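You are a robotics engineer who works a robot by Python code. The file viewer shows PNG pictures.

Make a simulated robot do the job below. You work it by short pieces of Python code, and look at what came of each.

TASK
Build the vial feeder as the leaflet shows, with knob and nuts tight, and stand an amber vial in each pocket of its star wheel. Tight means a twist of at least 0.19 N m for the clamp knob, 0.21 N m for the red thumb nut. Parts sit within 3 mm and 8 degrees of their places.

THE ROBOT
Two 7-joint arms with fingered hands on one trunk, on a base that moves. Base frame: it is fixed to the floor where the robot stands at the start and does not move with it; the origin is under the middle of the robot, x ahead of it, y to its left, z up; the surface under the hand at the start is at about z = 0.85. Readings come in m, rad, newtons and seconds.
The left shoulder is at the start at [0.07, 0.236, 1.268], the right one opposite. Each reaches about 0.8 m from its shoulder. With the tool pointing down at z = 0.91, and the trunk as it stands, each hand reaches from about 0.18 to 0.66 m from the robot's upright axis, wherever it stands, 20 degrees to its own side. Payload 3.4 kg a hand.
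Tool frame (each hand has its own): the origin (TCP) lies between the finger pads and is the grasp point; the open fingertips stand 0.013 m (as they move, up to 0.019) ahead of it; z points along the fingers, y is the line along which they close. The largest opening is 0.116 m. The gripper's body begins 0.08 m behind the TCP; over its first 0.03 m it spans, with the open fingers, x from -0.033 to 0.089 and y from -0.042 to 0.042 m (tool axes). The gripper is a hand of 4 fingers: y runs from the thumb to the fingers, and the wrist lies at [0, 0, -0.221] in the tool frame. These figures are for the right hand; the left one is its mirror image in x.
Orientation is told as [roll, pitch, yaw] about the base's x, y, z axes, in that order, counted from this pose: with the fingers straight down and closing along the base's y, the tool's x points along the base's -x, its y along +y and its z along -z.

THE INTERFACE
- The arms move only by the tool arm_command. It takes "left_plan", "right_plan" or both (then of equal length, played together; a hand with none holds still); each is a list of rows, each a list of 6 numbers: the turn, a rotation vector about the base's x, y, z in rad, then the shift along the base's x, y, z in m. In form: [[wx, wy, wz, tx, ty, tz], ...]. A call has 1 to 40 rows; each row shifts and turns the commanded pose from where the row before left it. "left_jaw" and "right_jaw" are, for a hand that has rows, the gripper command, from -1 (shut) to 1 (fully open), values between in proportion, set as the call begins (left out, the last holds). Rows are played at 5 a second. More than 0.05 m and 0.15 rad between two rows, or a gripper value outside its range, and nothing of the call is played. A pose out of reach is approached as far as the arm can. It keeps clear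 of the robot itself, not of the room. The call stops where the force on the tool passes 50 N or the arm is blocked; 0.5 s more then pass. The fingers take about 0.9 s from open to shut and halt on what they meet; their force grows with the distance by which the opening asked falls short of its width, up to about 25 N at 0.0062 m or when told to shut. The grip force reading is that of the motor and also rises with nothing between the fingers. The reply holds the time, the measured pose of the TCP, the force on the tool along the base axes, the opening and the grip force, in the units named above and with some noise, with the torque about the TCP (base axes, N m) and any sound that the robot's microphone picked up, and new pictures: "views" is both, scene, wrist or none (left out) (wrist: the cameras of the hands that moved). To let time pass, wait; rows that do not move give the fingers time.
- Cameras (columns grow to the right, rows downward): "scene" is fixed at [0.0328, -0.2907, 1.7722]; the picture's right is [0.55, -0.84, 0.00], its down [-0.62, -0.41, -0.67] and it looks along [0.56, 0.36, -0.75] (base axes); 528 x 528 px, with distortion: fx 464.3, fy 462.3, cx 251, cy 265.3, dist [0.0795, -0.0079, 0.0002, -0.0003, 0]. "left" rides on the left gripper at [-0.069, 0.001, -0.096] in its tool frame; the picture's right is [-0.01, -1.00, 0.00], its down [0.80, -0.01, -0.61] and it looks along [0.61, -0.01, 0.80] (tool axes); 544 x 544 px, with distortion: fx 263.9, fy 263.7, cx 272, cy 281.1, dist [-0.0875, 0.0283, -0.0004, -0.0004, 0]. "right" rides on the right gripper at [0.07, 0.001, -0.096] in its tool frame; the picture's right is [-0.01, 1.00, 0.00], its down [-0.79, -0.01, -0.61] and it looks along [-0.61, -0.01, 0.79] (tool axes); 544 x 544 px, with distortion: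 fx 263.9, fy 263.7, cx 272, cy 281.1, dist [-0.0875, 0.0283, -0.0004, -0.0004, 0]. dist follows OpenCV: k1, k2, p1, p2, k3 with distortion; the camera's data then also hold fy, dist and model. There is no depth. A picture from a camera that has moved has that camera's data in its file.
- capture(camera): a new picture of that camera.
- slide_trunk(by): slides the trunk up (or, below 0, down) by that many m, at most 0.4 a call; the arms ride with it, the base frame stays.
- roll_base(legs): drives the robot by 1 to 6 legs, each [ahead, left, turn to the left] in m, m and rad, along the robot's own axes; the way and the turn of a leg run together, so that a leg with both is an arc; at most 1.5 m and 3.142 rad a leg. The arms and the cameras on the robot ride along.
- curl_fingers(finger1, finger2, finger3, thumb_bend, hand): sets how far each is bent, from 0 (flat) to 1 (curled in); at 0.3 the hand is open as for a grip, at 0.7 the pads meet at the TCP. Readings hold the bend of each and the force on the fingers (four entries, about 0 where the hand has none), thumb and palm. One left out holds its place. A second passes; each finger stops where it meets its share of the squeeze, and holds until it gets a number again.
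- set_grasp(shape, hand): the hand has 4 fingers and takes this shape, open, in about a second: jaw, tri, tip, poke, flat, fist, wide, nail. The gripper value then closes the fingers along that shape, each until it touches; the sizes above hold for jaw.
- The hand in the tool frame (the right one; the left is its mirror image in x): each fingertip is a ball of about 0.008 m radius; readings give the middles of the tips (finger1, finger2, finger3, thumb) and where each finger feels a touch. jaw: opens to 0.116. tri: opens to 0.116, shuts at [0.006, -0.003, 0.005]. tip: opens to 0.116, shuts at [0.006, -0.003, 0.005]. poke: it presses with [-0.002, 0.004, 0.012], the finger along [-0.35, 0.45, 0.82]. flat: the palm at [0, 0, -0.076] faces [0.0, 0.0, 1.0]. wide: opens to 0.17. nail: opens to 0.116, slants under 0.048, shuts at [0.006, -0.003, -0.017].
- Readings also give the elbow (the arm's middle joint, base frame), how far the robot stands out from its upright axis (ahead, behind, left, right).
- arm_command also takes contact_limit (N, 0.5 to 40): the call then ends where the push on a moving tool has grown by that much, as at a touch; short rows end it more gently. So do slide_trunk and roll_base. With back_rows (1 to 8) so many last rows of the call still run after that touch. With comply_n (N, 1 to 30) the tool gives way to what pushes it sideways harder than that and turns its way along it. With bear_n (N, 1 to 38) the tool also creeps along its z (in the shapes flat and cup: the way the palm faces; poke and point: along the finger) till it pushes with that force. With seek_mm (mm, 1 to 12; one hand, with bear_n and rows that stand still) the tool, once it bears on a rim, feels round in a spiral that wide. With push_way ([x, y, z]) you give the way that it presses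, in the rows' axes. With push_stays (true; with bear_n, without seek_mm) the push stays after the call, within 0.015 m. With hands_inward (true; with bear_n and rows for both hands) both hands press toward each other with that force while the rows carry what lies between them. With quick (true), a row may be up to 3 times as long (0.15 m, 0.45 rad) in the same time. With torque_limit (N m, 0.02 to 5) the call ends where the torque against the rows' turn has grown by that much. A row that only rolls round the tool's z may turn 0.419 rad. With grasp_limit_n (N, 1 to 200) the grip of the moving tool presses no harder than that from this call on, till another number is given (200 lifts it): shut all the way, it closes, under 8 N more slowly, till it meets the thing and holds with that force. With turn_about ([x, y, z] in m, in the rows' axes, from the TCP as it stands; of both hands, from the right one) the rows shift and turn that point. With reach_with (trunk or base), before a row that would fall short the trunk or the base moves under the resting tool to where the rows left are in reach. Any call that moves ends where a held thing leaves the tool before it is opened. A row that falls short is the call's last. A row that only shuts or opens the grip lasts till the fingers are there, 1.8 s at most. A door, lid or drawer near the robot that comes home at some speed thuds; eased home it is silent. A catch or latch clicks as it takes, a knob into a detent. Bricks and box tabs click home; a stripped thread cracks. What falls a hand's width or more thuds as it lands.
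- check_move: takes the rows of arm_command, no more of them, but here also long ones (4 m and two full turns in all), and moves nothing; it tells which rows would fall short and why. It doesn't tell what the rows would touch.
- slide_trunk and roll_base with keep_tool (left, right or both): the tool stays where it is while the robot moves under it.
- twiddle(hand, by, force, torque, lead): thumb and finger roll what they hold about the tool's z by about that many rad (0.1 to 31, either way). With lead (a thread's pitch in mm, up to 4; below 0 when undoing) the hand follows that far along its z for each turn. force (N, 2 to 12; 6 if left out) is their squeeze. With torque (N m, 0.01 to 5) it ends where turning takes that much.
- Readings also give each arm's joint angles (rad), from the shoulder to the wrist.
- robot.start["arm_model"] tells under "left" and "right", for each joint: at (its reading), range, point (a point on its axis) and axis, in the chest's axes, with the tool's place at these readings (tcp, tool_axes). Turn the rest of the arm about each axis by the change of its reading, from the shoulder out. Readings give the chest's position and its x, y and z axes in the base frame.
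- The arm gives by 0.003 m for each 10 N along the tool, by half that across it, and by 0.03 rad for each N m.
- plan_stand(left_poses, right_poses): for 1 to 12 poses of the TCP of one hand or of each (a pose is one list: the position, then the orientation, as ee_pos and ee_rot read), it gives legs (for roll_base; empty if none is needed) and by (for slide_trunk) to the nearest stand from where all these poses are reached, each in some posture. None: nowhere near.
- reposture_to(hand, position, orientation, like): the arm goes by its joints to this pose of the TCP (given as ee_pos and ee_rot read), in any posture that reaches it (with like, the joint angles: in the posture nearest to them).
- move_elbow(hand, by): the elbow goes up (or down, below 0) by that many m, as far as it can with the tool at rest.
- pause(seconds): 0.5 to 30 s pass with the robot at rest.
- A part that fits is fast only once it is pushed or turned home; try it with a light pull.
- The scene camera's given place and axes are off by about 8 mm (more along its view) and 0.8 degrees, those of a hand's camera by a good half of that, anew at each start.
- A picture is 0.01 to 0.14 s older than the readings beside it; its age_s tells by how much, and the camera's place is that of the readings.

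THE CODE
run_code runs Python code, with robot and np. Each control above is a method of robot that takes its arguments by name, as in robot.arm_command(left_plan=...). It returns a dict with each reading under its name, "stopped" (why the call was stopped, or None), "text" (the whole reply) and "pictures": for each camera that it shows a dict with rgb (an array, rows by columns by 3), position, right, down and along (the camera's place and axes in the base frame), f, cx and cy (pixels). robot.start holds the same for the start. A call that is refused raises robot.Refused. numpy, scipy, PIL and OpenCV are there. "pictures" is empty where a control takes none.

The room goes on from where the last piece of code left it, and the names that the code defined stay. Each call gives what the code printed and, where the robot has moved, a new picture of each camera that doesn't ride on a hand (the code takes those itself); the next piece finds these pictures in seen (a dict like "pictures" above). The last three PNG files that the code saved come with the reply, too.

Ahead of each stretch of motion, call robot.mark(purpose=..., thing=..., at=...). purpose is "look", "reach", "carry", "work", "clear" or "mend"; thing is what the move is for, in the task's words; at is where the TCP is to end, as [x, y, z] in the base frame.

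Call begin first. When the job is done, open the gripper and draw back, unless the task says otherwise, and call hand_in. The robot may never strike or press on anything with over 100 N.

Request:
begin()

```text
The code runs in /workdir/runs/start0.
clock: 0.0
left_ee_pos: [0.4407, 0.3407, 1.1324]
left_ee_rot: [0.0, 0.002, -0.001]
left_ft_force: [0.4, -0.1, 0.0]
left_ft_torque: [0.01, -0.01, -0.01]
left_finger_gap: 0.1157
left_grip_force: 0.1
left_shape: jaw
left_bend: [0.3, 0.3, 0.3, 0.3]
left_finger forces: [0.1, 0.0, 0.1, 0.1, 0.0, 0.1]
left_fingertips: [[-0.0183, 0.0661, 0.0048], [0.0184, 0.0655, 0.0051], [0.0197, -0.0668, 0.005], [-0.0196, -0.0665, 0.0051]]
left_joint angles: [1.164, 1.164, -0.812, 1.862, 1.522, -1.979, 2.199]
left_elbow: [0.1969, 0.479, 1.2356]
right_ee_pos: [0.5618, -0.0956, 1.1777]
right_ee_rot: [-0.001, 0.003, 0.0]
right_ft_force: [1.0, -0.7, 0.5]
right_ft_torque: [0.01, 0.03, -0.01]
right_finger_gap: 0.1159
right_grip_force: 0.0
right_shape: jaw
right_bend: [0.3, 0.3, 0.3, 0.3]
right_finger forces: [0.1, 0.0, 0.1, 0.1, 0.0, 0.1]
right_fingertips: [[0.0187, 0.0657, 0.0053], [-0.0184, 0.0652, 0.0054], [-0.0187, -0.0665, 0.0048], [0.0193, -0.0666, 0.0053]]
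right_joint angles: [1.651, 0.272, -1.236, 1.086, -1.672, 1.92, 2.379]
right_elbow: [0.3393, -0.2829, 1.2983]
trunk travel left (down, up): [-0.775, 0.165]
robot x, y, heading: [0.0005, -0.0002, -0.004]
stands out: [0.612, 0.263, 0.553, 0.357]
chest position: [0.0044, 0.0013, 1.2683]
chest axes: [[1.0, 0.0, -0.0031], [0.0, 1.0, -0.001], [0.0031, 0.001, 1.0]]
at 0 s; pictures: scene
```

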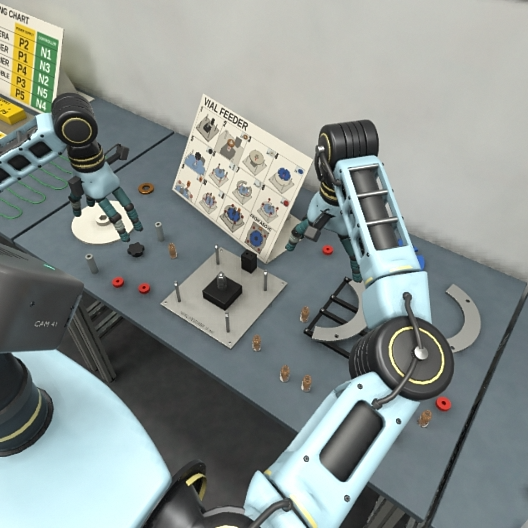

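```python
from PIL import Image
import cv2, os
print(os.getcwd())
print(robot.start.keys())
def save(p,name,scale=1):
    im=Image.fromarray(p['rgb'])
    if scale!=1: im=im.resize((int(im.width*scale),int(im.height*scale)),Image.LANCZOS)
    im.save(name)
P={}
for c in ['scene','left','right']:
    r=robot.capture(camera=c)
    P[c]=r['pictures'][c]
    print({k:v for k,v in P[c].items() if k!='rgb'})
    save(P[c],c+'.png',2)
print(robot.start['arm_model'])
```

```text
/workdir/runs/start0
dict_keys(['stopped', 'text', 'clock', 'left_ee_pos', 'left_ee_rot', 'left_ft_force', 'left_ft_torque', 'left_finger_gap', 'left_grip_force', 'left_shape', 'left_bend', 'left_finger forces', 'left_fingertips', 'left_joint angles', 'left_elbow', 'right_ee_pos', 'right_ee_rot', 'right_ft_force', 'right_ft_torque', 'right_finger_gap', 'right_grip_force', 'right_shape', 'right_bend', 'right_finger forces', 'right_fingertips', 'right_joint angles', 'right_elbow', 'trunk travel left (down, up)', 'robot x, y, heading', 'stands out', 'chest position', 'chest axes', 'pictures', 'arm_model'])
{'position': array([ 0.0328, -0.2907,  1.7722]), 'right': array([ 0.548 , -0.8365,  0.    ]), 'down': array([-0.6241, -0.4089, -0.6658]), 'along': array([ 0.5569,  0.3649, -0.7461]), 'f': 464.3, 'cx': 251.0, 'cy': 265.3, 'fy': 462.3, 'dist': array([ 0.0795, -0.0079,  0.0002, -0.0003,  0.    ]), 'model': 'radial', 'age_s': 0.123}
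{'position': array([0.5114, 0.3399, 1.228 ]), 'right': array([ 1.06e-02, -1.00e+00,  6.00e-04]), 'down': array([-0.794 , -0.0081,  0.6079]), 'along': array([-0.6078, -0.0069, -0.794 ]), 'f': 263.9, 'cx': 272.0, 'cy': 281.1, 'fy': 263.7, 'dist': array([-0.0875,  0.0283, -0.0004, -0.0004,  0.    ]), 'model': 'radial', 'age_s': 0.104}
{'position': array([ 0.4918, -0.0957,  1.2745]), 'right': array([ 1.03e-02,  1.00e+00, -1.00e-04]), 'down': array([ 0.7954, -0.0082,  0.6061]), 'along': array([ 0.6061, -0.0063, -0.7954]), 'f': 263.9, 'cx': 272.0, 'cy': 281.1, 'fy': 263.7, 'dist': array([-0.0875,  0.0283, -0.0004, -0.0004,  0.    ]), 'model': 'radial', 'age_s': 0.11}
{'left': {'at': [1.16344, 1.16396, -0.81088, 1.86227, 1.5214, -1.97903, 2.19859], 'range': [[-1.15192, 2.96706], [-0.40143, 2.56563], [-2.56563, 2.56563], [0.03491, 2.51327], [-2.86234, 2.86234], [-2.00713, 2.00713], [-3.00197, 3.00197]], 'point': [[0.0661, 0.1679, 0.0005], [0.0661, 0.2348, 0.0005], [0.0959, 0.3102, -0.0122], [0.1909, 0.4778, -0.0311], [0.2802, 0.4483, 0.0065], [0.4332, 0.3371, 0.0891], [0.4334, 0.3371, 0.0341]], 'axis': [[0.0, -1.0, -0.001], [0.3934, -0.0009, 0.9194], [-0.3637, -0.9186, 0.1547], [0.2965, -0.2716, -0.9156], [-0.7413, 0.539, -0.4], [-0.5867, -0.8098, -0.0037], [-0.0049, -0.0011, 1.0]], 'slides': [False, False, False, False, False, False, False], 'tcp': [0.4342, 0.3373, -0.1324], 'tool_axes': [[-1.0, -0.0007, -0.0049], [-0.0007, 1.0, 0.0011], [0.0049, 0.0011, -1.0]]}, 'right': {'at': [1.65108, 0.27245, -1.23639, 1.08507, -1.67255, 1.92004, 2.37888], 'range': [[-1.15192, 2.96706], [-0.40143, 2.56563], [-2.56563, 2.56563], [0.03491, 2.51327], [-2.86234, 2.86234], [-2.00713, 2.00713], [-3.00197, 3.00197]], 'point': [[0.0661, -0.1705, 0.0001], [0.0661, -0.2374, 0.0001], [0.1449, -0.2595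, 0.0066], [0.3351, -0.2849, 0.0319], [0.4193, -0.238, 0.0629], [0.5531, -0.098, 0.1343], [0.5533, -0.098, 0.0793]], 'axis': [[0.0, -1.0, -0.001], [0.0833, 0.001, -0.9965], [0.9598, -0.2692, 0.0799], [-0.1667, -0.317, 0.9337], [0.648, 0.6785, 0.3461], [-0.7224, 0.6914, -0.0029], [0.0049, 0.001, -1.0]], 'slides': [False, False, False, False, False, False, False], 'tcp': [0.5541, -0.0978, -0.0871], 'tool_axes': [[-1.0, 0.0007, -0.0049], [0.0007, 1.0, 0.001], [0.0049, 0.001, -1.0]]}}
at 0 s; pictures: scene.png, left.png, right.png
```

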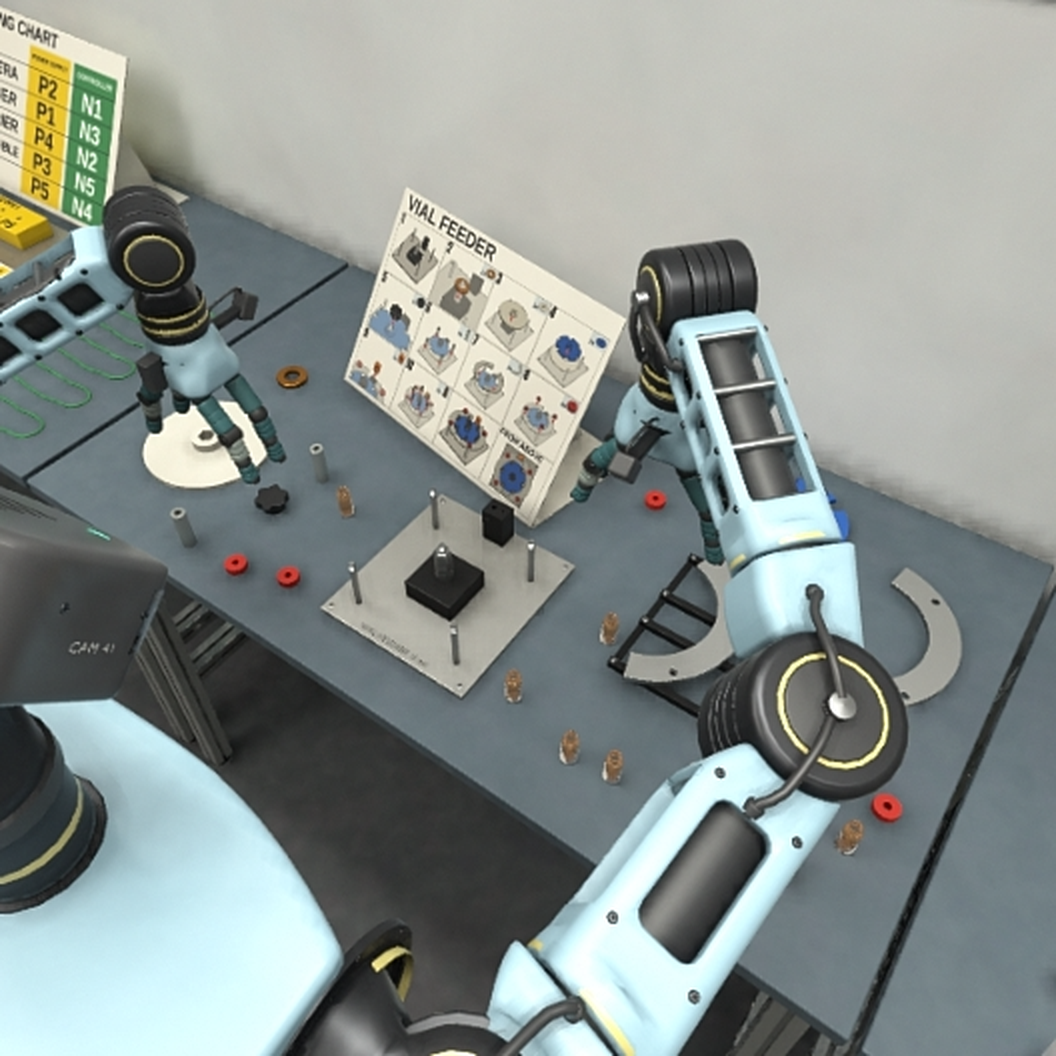

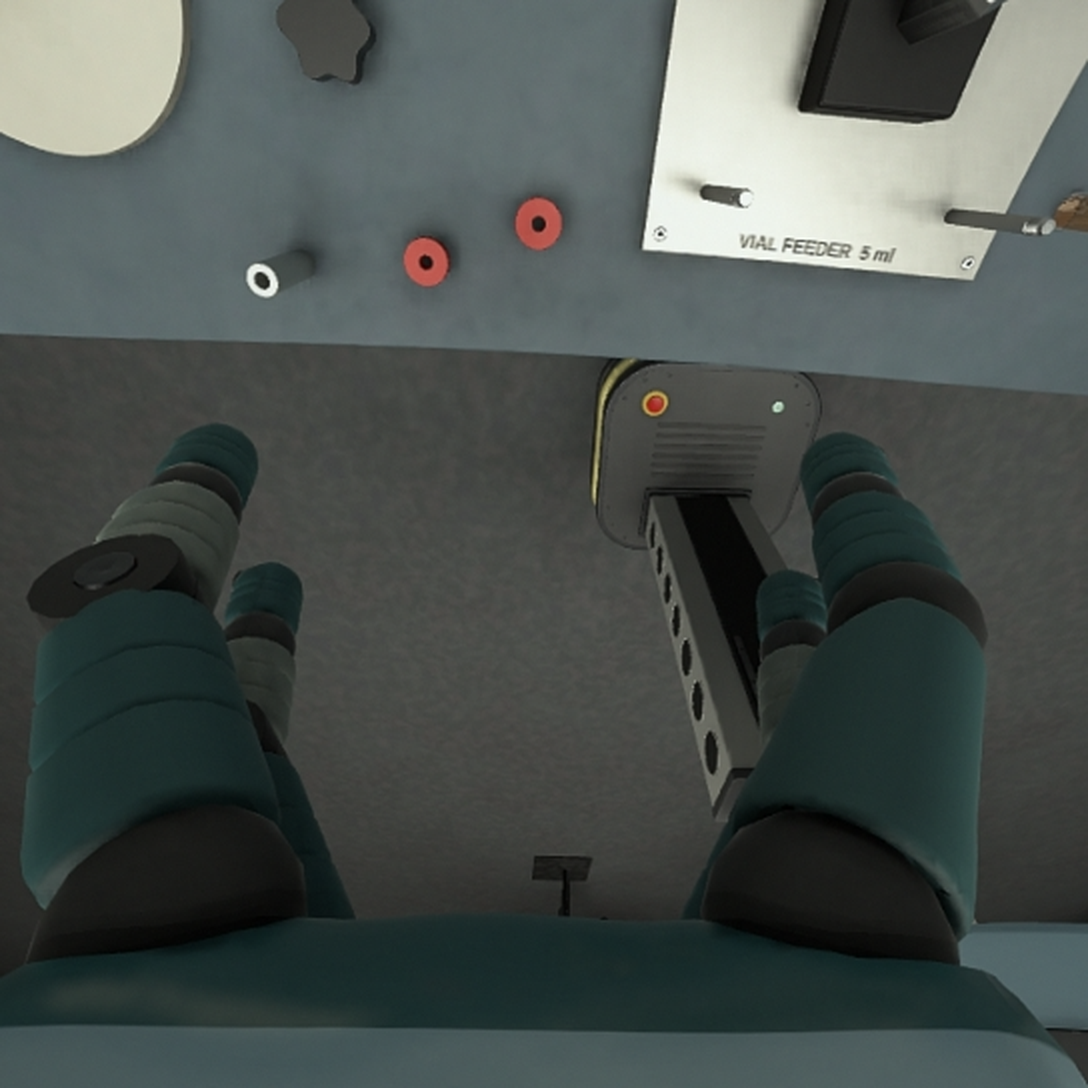

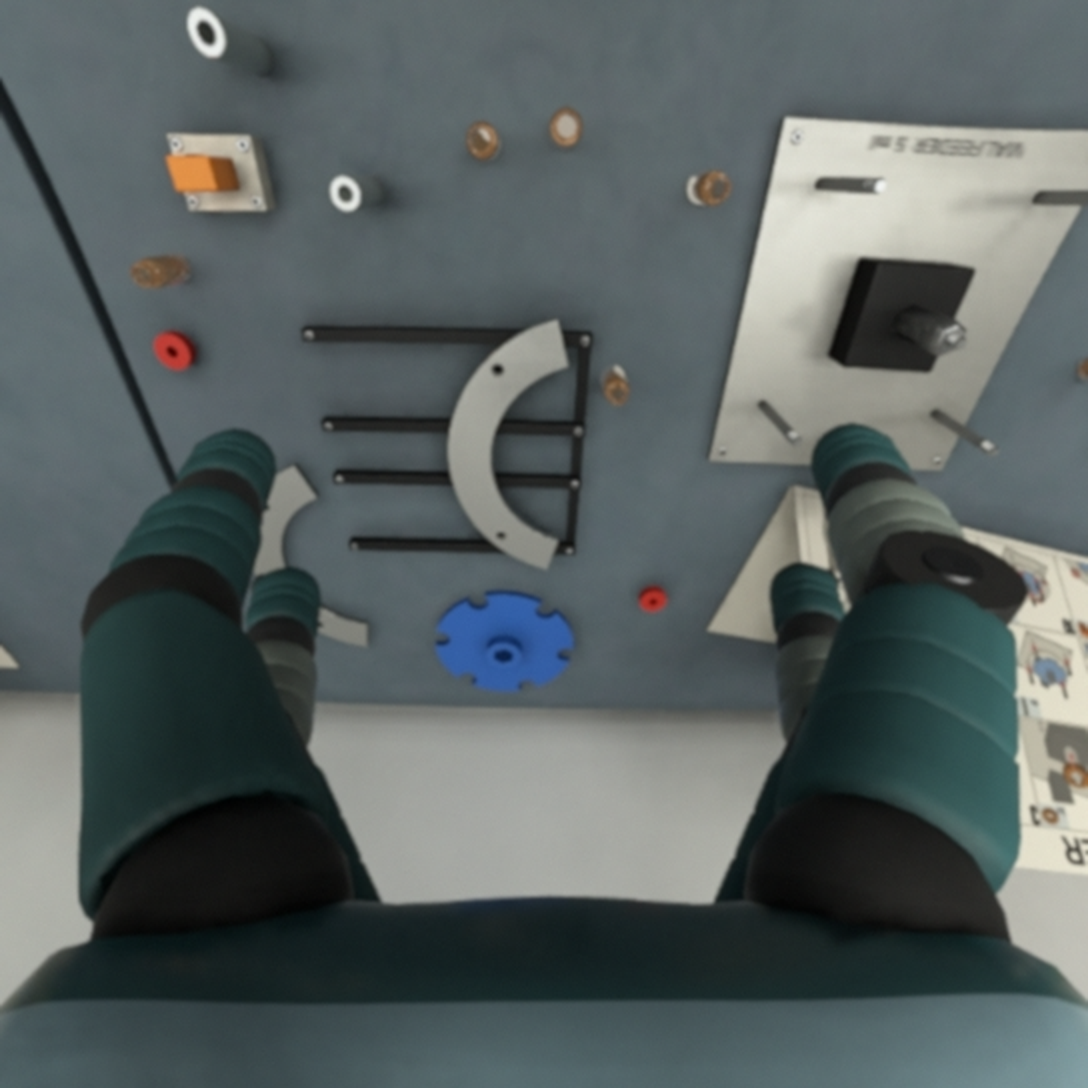

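```python
def avg(c,n=8):
    ps=[robot.capture(camera=c)['pictures'][c] for i in range(n)]
    p=dict(ps[-1]); p['rgb']=np.clip(np.mean([q['rgb'].astype(float) for q in ps],0),0,255).astype(np.uint8)
    return p
def crop(p,box,name,scale=6):
    im=Image.fromarray(p['rgb']).crop(box)
    im=im.resize((im.width*scale,im.height*scale),Image.BICUBIC); im.save(name)
S0=avg('scene'); L0=avg('left'); R0=avg('right')
src=np.float32([[203.5,93.5],[313.5,160],[266,262],[172,190]])
dst=np.float32([[0,0],[1200,0],[1200,1000],[0,1000]])
H=cv2.getPerspectiveTransform(src,dst)
Image.fromarray(cv2.warpPerspective(S0['rgb'],H,(1200,1000),flags=cv2.INTER_CUBIC)).save('a.png')
crop(S0,(60,170,300,360),'b.png',5)
crop(S0,(240,220,500,450),'c.png',5)
print(robot.capture(camera='scene')['text'] if 'text' in robot.capture(camera='scene') else '')
```

```text
taken
at 0 s; pictures: a.png, b.png, c.png
```

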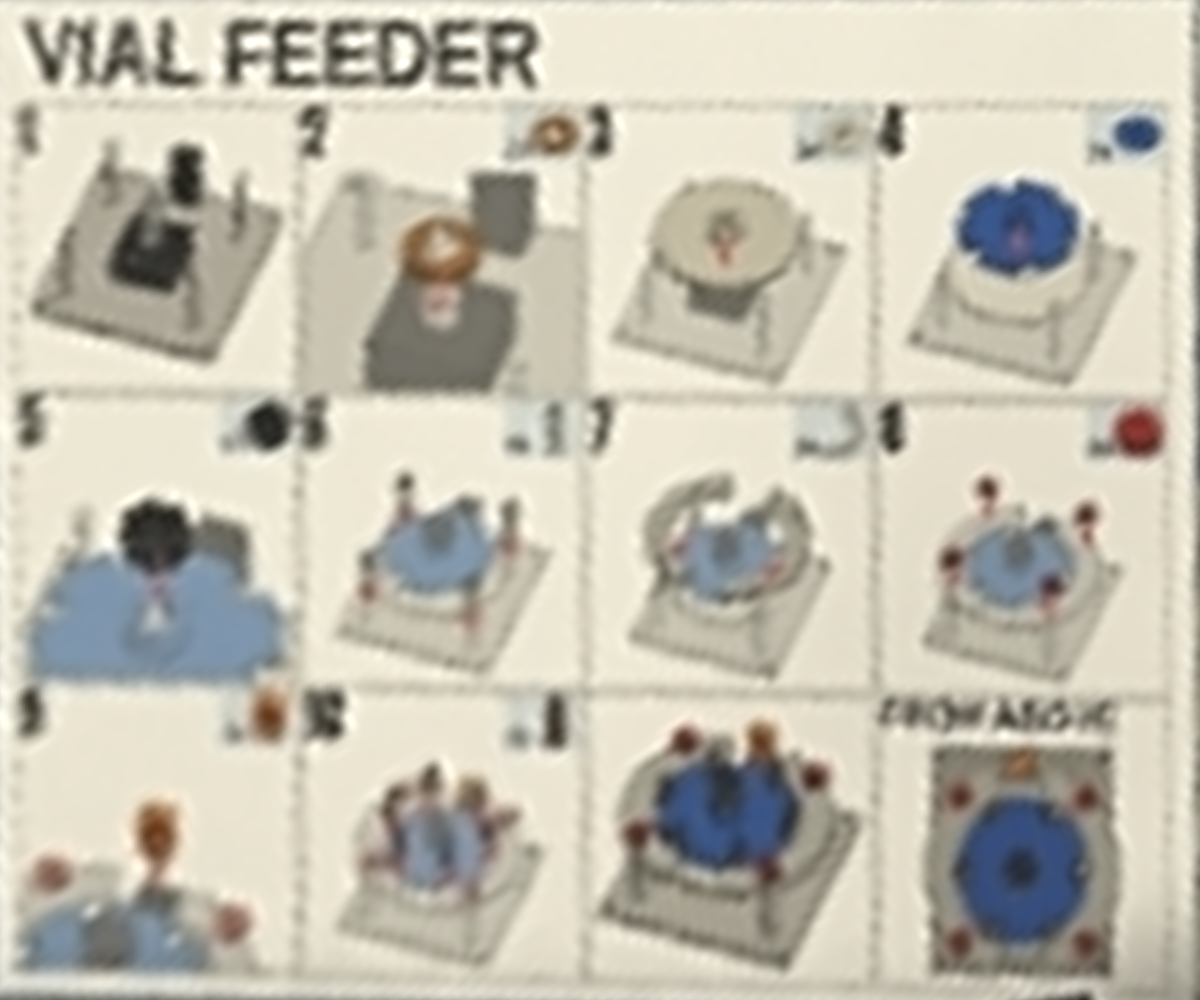

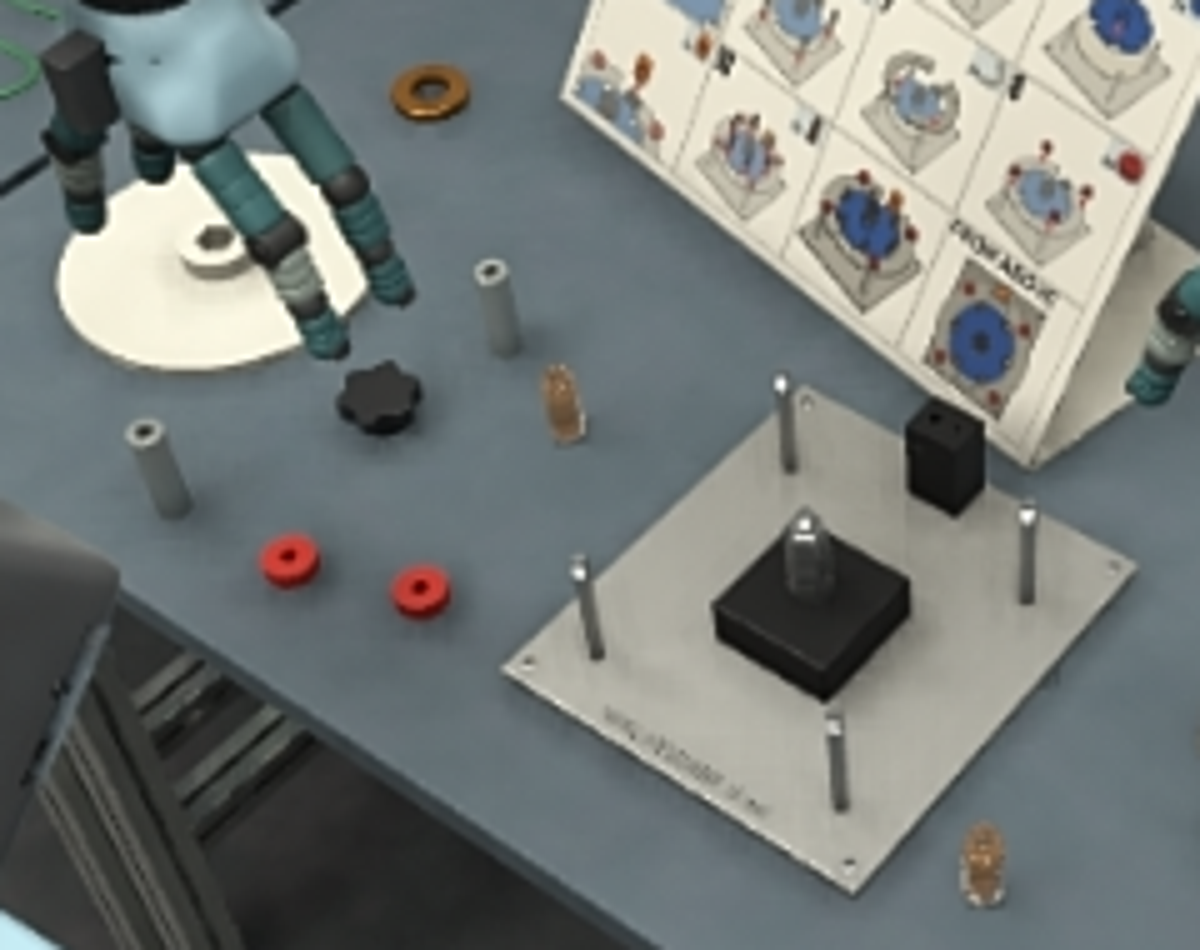

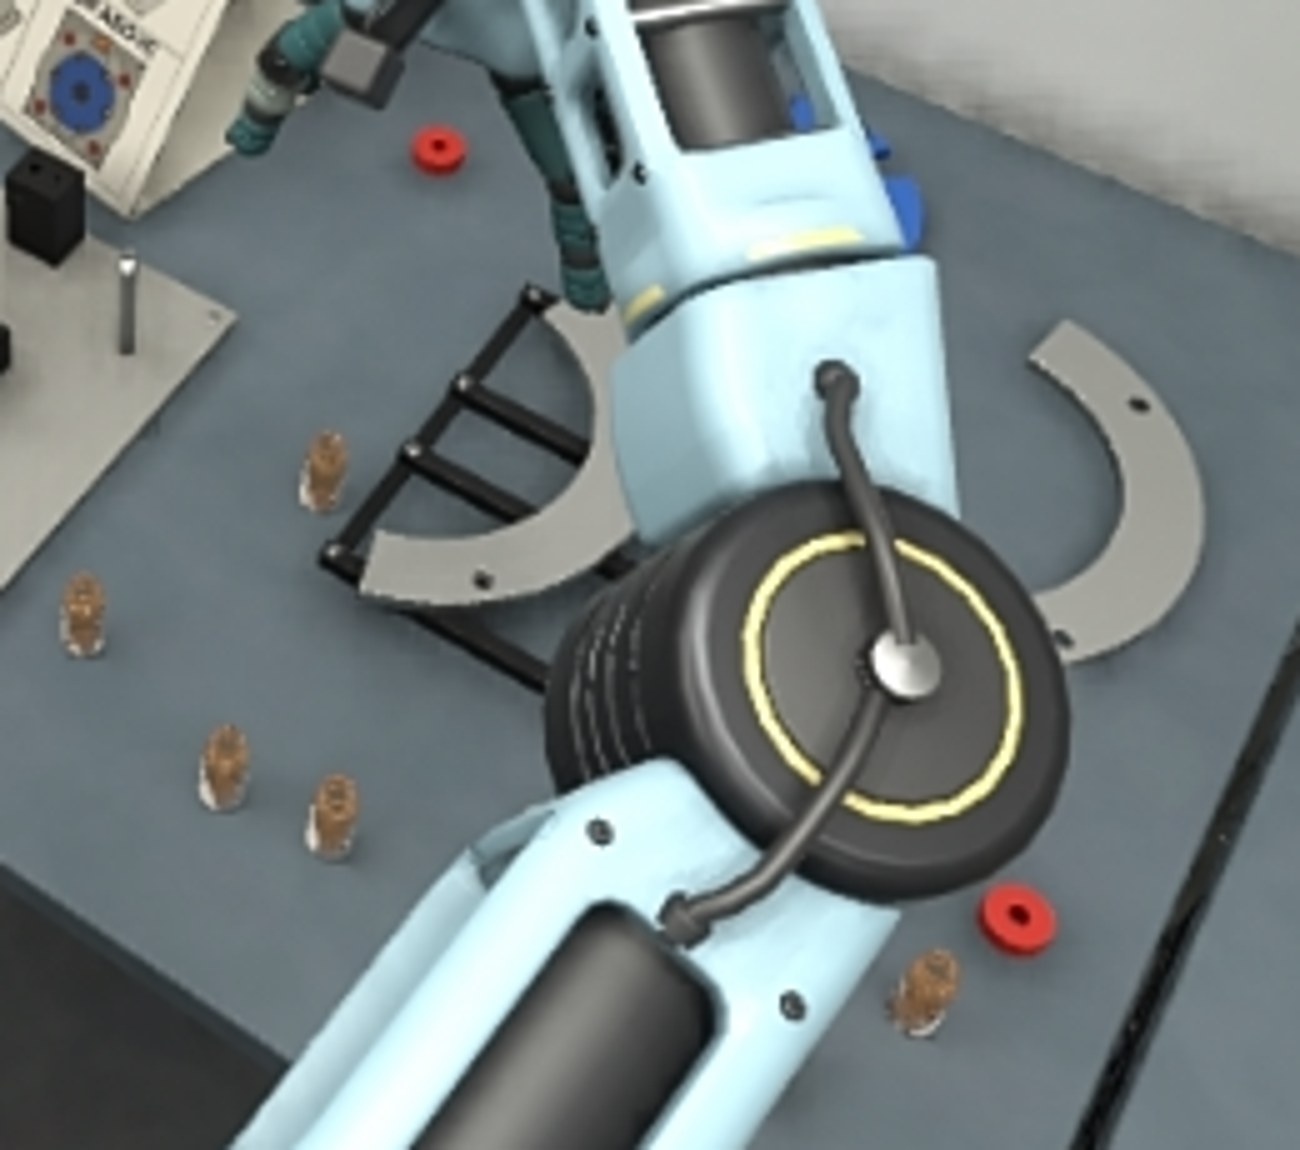

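```python
from scipy.spatial.transform import Rotation as Rot
np.set_printoptions(precision=4,suppress=True,linewidth=160)
def Kof(p): return np.array([[p['f'],0,p['cx']],[0,p['fy'],p['cy']],[0,0,1]])
def Rc(p):
    M=np.array([p['right'],p['down'],p['along']]).T
    u,s,vt=np.linalg.svd(M); return u@vt
def ray(p,uv):
    n=cv2.undistortPointsIter(np.array([[uv]],float),Kof(p),np.array(p['dist']),None,None,(3,50,1e-9))[0,0] if hasattr(cv2,'undistortPointsIter') else cv2.undistortPoints(np.array([[uv]],float),Kof(p),np.array(p['dist']))[0,0]
    d=Rc(p)@np.array([n[0],n[1],1]); return d/np.linalg.norm(d)
def onz(p,uv,z):
    d=ray(p,uv); o=np.array(p['position']); return o+d*(z-o[2])/d[2]
def proj(p,X):
    X=np.atleast_2d(np.array(X,float)); c=(X-p['position'])@Rc(p)
    return cv2.projectPoints(c,np.zeros(3),np.zeros(3),Kof(p),np.array(p['dist']))[0][:,0]
def tri(obs):
    A=np.zeros((3,3));b=np.zeros(3)
    for p,uv in obs:
        d=ray(p,uv);M=np.eye(3)-np.outer(d,d);A+=M;b+=M@p['position']
    X=np.linalg.solve(A,b)
    return X,[np.round(proj(p,X)[0]-uv,1) for p,uv in obs]
from PIL import ImageDraw
def ortho(p,x0,x1,y0,y1,z,name,res=0.0005,grid=0.02):
    # up = +x, left = +y
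    xs=np.arange(x1,x0,-res); ys=np.arange(y1,y0,-res)
    X,Y=np.meshgrid(xs,ys,indexing='ij')
    Pn=np.stack([X.ravel(),Y.ravel(),np.full(X.size,z)],1)
    c=(Pn-p['position'])@Rc(p)
    x=c[:,0]/c[:,2];y=c[:,1]/c[:,2];r2=x*x+y*y;k=p['dist']
    f=1+k[0]*r2+k[1]*r2*r2
    xd=x*f+2*k[2]*x*y+k[3]*(r2+2*x*x); yd=y*f+k[2]*(r2+2*y*y)+2*k[3]*x*y
    u=p['f']*xd+p['cx'];v=p['fy']*yd+p['cy']; u[c[:,2]<0.01]=-10
    im=cv2.remap(p['rgb'],u.reshape(X.shape).astype('f4'),v.reshape(X.shape).astype('f4'),cv2.INTER_CUBIC)
    if name is None: return im
    I=Image.fromarray(im);D=ImageDraw.Draw(I,'RGBA')
    if grid:
        for gx in np.arange(np.ceil(x0/grid)*grid,x1,grid):
            r=(x1-gx)/res; D.line([(0,r),(I.width,r)],fill=(255,255,0,60)); D.text((2,r),'%.3f'%gx,fill=(255,255,0,255))
        for gy in np.arange(np.ceil(y0/grid)*grid,y1,grid):
            r=(y1-gy)/res; D.line([(r,0),(r,I.height)],fill=(255,255,0,60)); D.text((r+1,2),'%.3f'%gy,fill=(255,255,0,255))
    I.save(name); return im
ortho(S0,0.3,0.9,-0.45,0.65,0.85,'a.png',0.0008,0.05)
ortho(R0,0.3,0.9,-0.45,0.3,0.85,'b.png',0.0006,0.05)
ortho(L0,0.3,0.6,0.0,0.6,0.85,'c.png',0.0005,0.05)
# plate corners
print(tri([(S0,(60+853/5,170+892/5)),(L0,(973/2,279/2)),(R0,(785/2,117/2))]))
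print(tri([(S0,(60+502/5,170+669/5)),(L0,(644/2,248/2))]))
print(tri([(S0,(60+1137/5,170+567/5)),(R0,(711/2,459/2))]))
print('stud',tri([(S0,(60+835/5,170+718/5)),(L0,(1047/2,227/2)),(R0,(880/2,186/2))]))
print('shaft',tri([(S0,(60+805/5,170+518/5)),(R0,(955/2,338/2))]))
```

```text
(array([0.4663, 0.0556, 0.8626]), [array([-2.8,  2.6]), array([ 4.9, -0.9]), array([-0. ,  6.2])])
(array([0.4799, 0.2738, 0.8622]), [array([-2.8,  0.8]), array([ 3.9, -4.8])])
(array([0.6638, 0.0222, 0.9259]), [array([-0.8, -0.5]), array([-1.5, -0.1])])
stud (array([0.4996, 0.0866, 0.9358]), [array([-3.2,  2.1]), array([ 6.6, -2.2]), array([-2.1,  5.6])])
shaft (array([0.5651, 0.1372, 0.9774]), [array([0.6, 1.4]), array([2.8, 1.8])])
at 0 s; pictures: a.png, b.png, c.png
```

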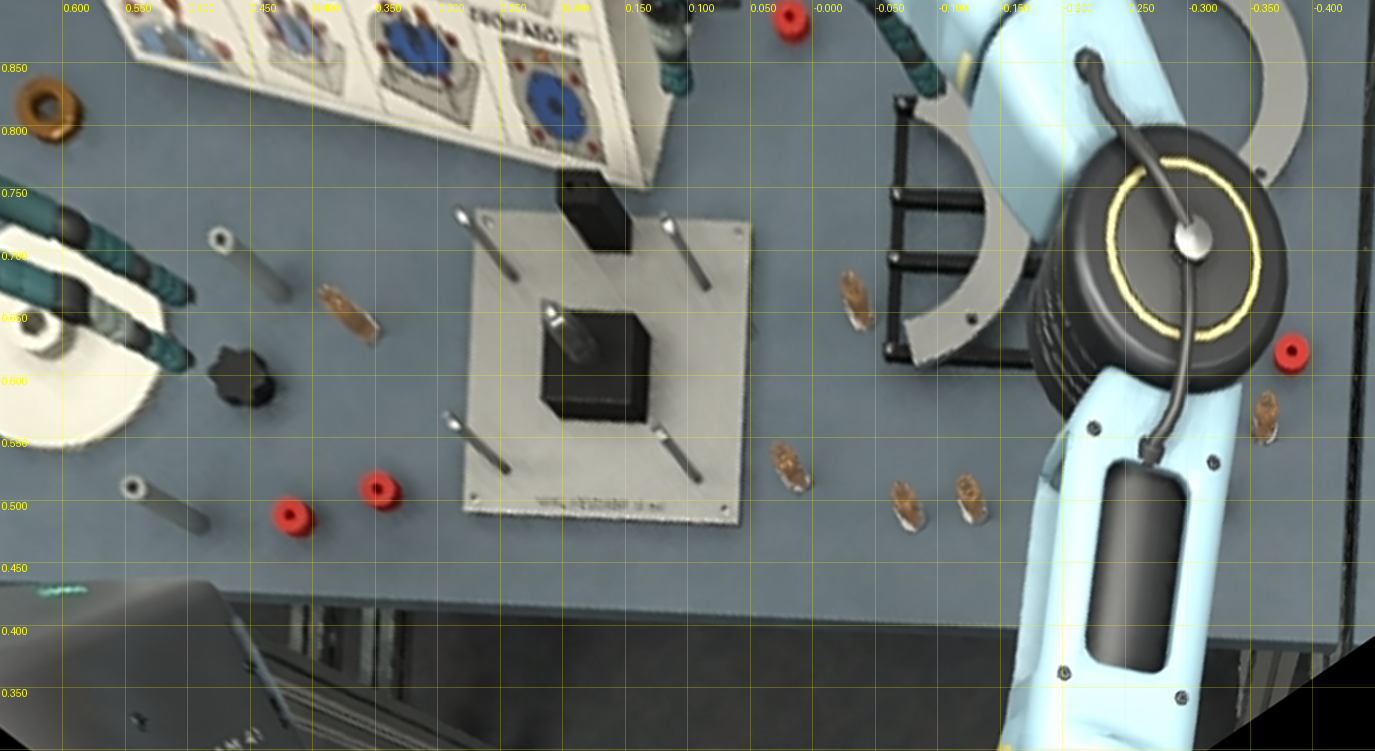

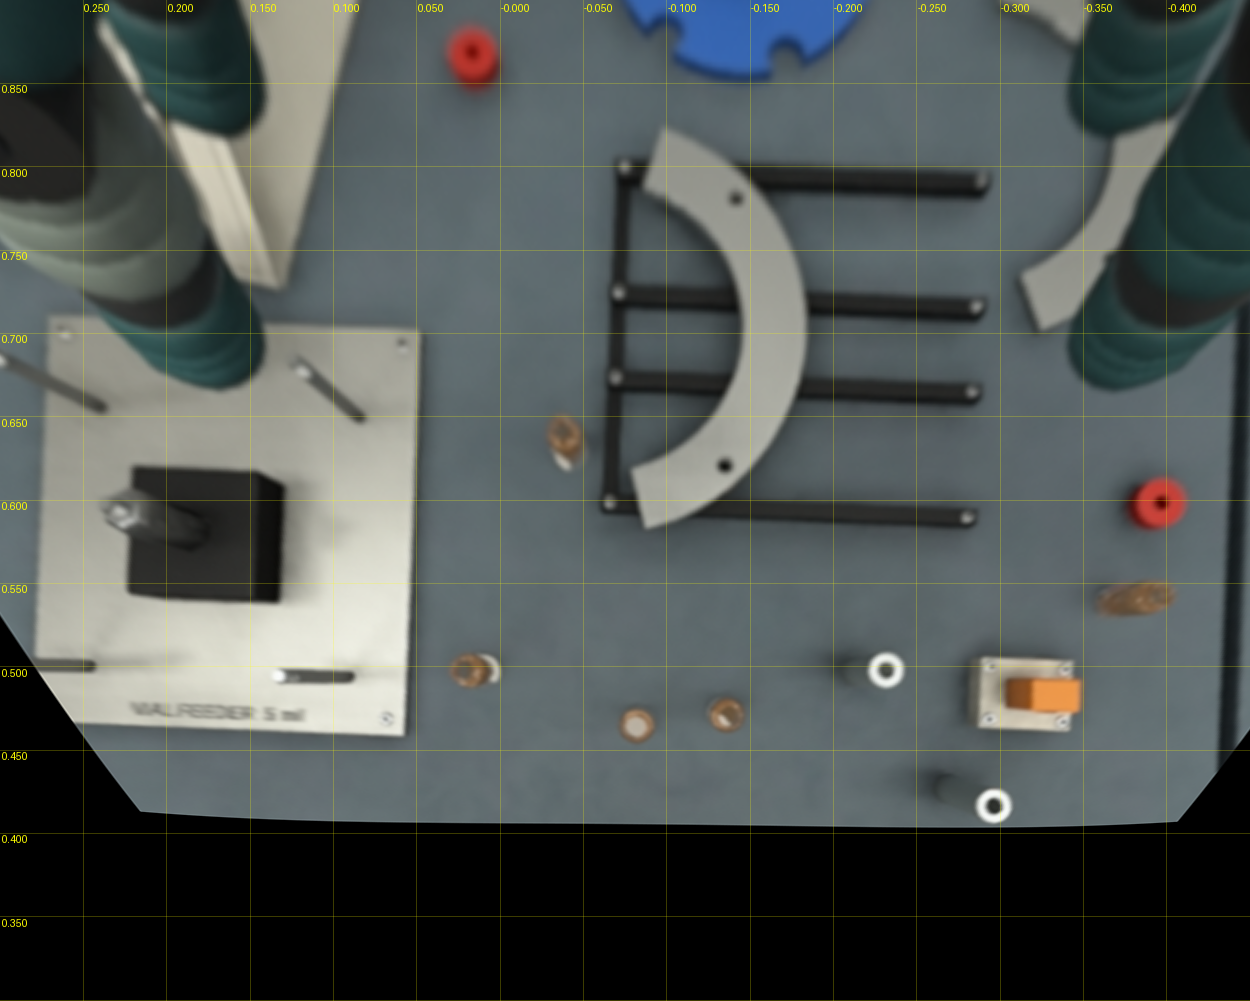

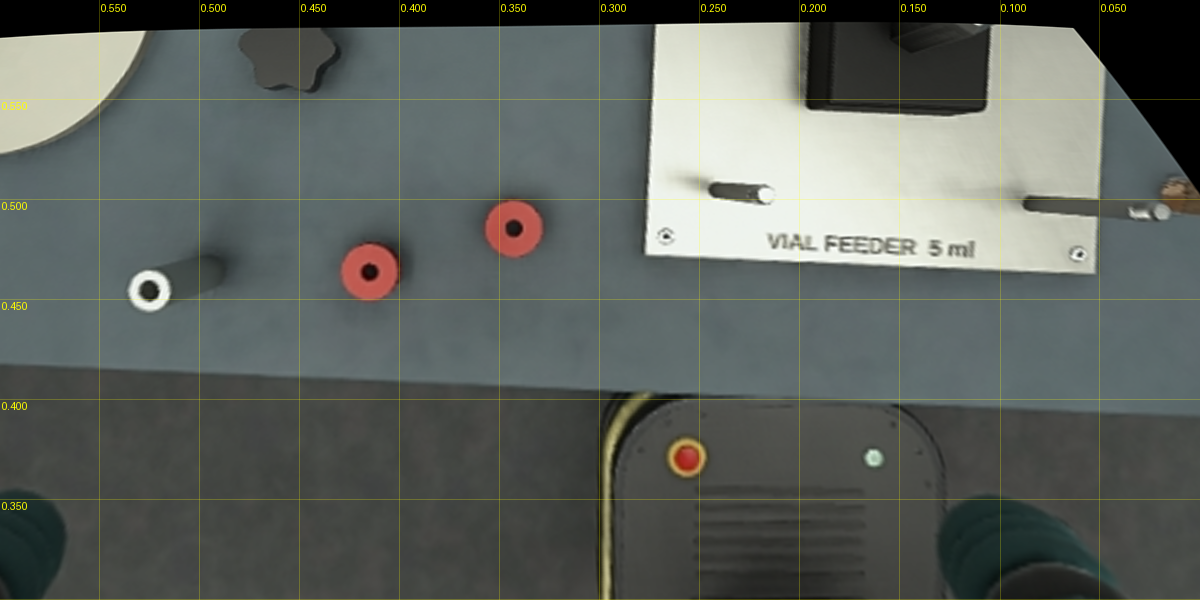

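```python
for z in [0.15,0.2,0.25,0.3]:
    print(z,[onz(L0,np.array(uv)/2,z)[:2] for uv in [(700,362),(597,420),(820,420),(640,547),(652,495),(750,495)]])
for uv in [(722,775),(755,770),(712,812),(680,497)]:
    print(uv,[onz(L0,np.array(uv)/2,z) for z in [0.7,0.8,0.9,1.0]])
print('legs',[onz(S0,uv,0) for uv in [(110,378),(400,520)]], onz(S0,(170,136),0.85),onz(S0,(15,236),0.85), onz(S0,(526,284),0.85),onz(S0,(425,520),0.85))
print('leaflet',[onz(S0,uv,0.85) for uv in [(172,190),(266,262),(299,222)]])
ortho(S0,0.3,1.15,-0.55,0.9,0.85,'a.png',0.001,0.05)
crop(S0,(0,250,264,528),'b.png',4)
crop(R0,(60,40,400,360),'c.png',4)
for nm,l,r in [('washer',[[0.79,0.61,0.86,0,0,0]],None),('star',None,[[0.92,-0.15,0.87,0,0,0]])]:
    try:
        kw={}
        if l: kw['left_poses']=l
        if r: kw['right_poses']=r
        print(nm,robot.plan_stand(**kw))
    except Exception as e: print(e)
```

```text
0.15 [array([0.1999, 0.0201]), array([0.0717, 0.2209]), array([ 0.0836, -0.2684]), array([-0.263 ,  0.0887]), array([-0.1118,  0.0783]), array([-0.1077, -0.1568])]
0.2 [array([0.2143, 0.035 ]), array([0.0921, 0.2264]), array([ 0.1035, -0.2402]), array([-0.2271,  0.1003]), array([-0.0829,  0.0904]), array([-0.079 , -0.1338])]
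0.25 [array([0.2288, 0.0498]), array([0.1125, 0.2319]), array([ 0.1233, -0.212 ]), array([-0.1912,  0.112 ]), array([-0.054 ,  0.1026]), array([-0.0503, -0.1108])]
0.3 [array([0.2432, 0.0646]), array([0.1328, 0.2375]), array([ 0.1431, -0.1838]), array([-0.1553,  0.1236]), array([-0.0251,  0.1147]), array([-0.0216, -0.0877])]
(722, 775) [array([-0.396 , -0.0063,  0.7   ]), array([-0.2241,  0.0593,  0.8   ]), array([-0.0523,  0.1248,  0.9   ]), array([0.1196, 0.1904, 1.    ])]
(755, 770) [array([-0.3804, -0.066 ,  0.7   ]), array([-0.2115,  0.0109,  0.8   ]), array([-0.0426,  0.0877,  0.9   ]), array([0.1263, 0.1646, 1.    ])]
(712, 812) [array([-0.5401, -0.0189,  0.7   ]), array([-0.3409,  0.049 ,  0.8   ]), array([-0.1418,  0.117 ,  0.9   ]), array([0.0574, 0.185 , 1.    ])]
(680, 497) [array([0.204 , 0.1787, 0.7   ]), array([0.2622, 0.2092, 0.8   ]), array([0.3204, 0.2398, 0.9   ]), array([0.3787, 0.2703, 1.    ])]
legs [array([0.5062, 0.7208, 0.    ]), array([ 0.6659, -0.4752,  0.    ])] [1.0762 0.7326 0.85  ] [0.455  0.7656 0.85  ] [ 1.0464 -0.4512  0.85  ] [ 0.3868 -0.4224  0.85  ]
leaflet [array([0.8498, 0.5372, 0.85  ]), array([0.7531, 0.1332, 0.85  ]), array([0.9389, 0.1365, 0.85  ])]
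washer {'stopped': None, 'text': 'legs: [[0.375, 0.15, 0.0]]\nby: 0.0', 'legs': [[0.375, 0.15, 0.0]], 'by': 0.0, 'pictures': {}}
star {'stopped': None, 'text': 'legs: [[0.375, 0.0, 0.0], [0.0, 0.0, 0.262]]\nby: 0.0', 'legs': [[0.375, 0.0, 0.0], [0.0, 0.0, 0.262]], 'by': 0.0, 'pictures': {}}
at 0 s; pictures: scene, a.png, b.png, c.png
```

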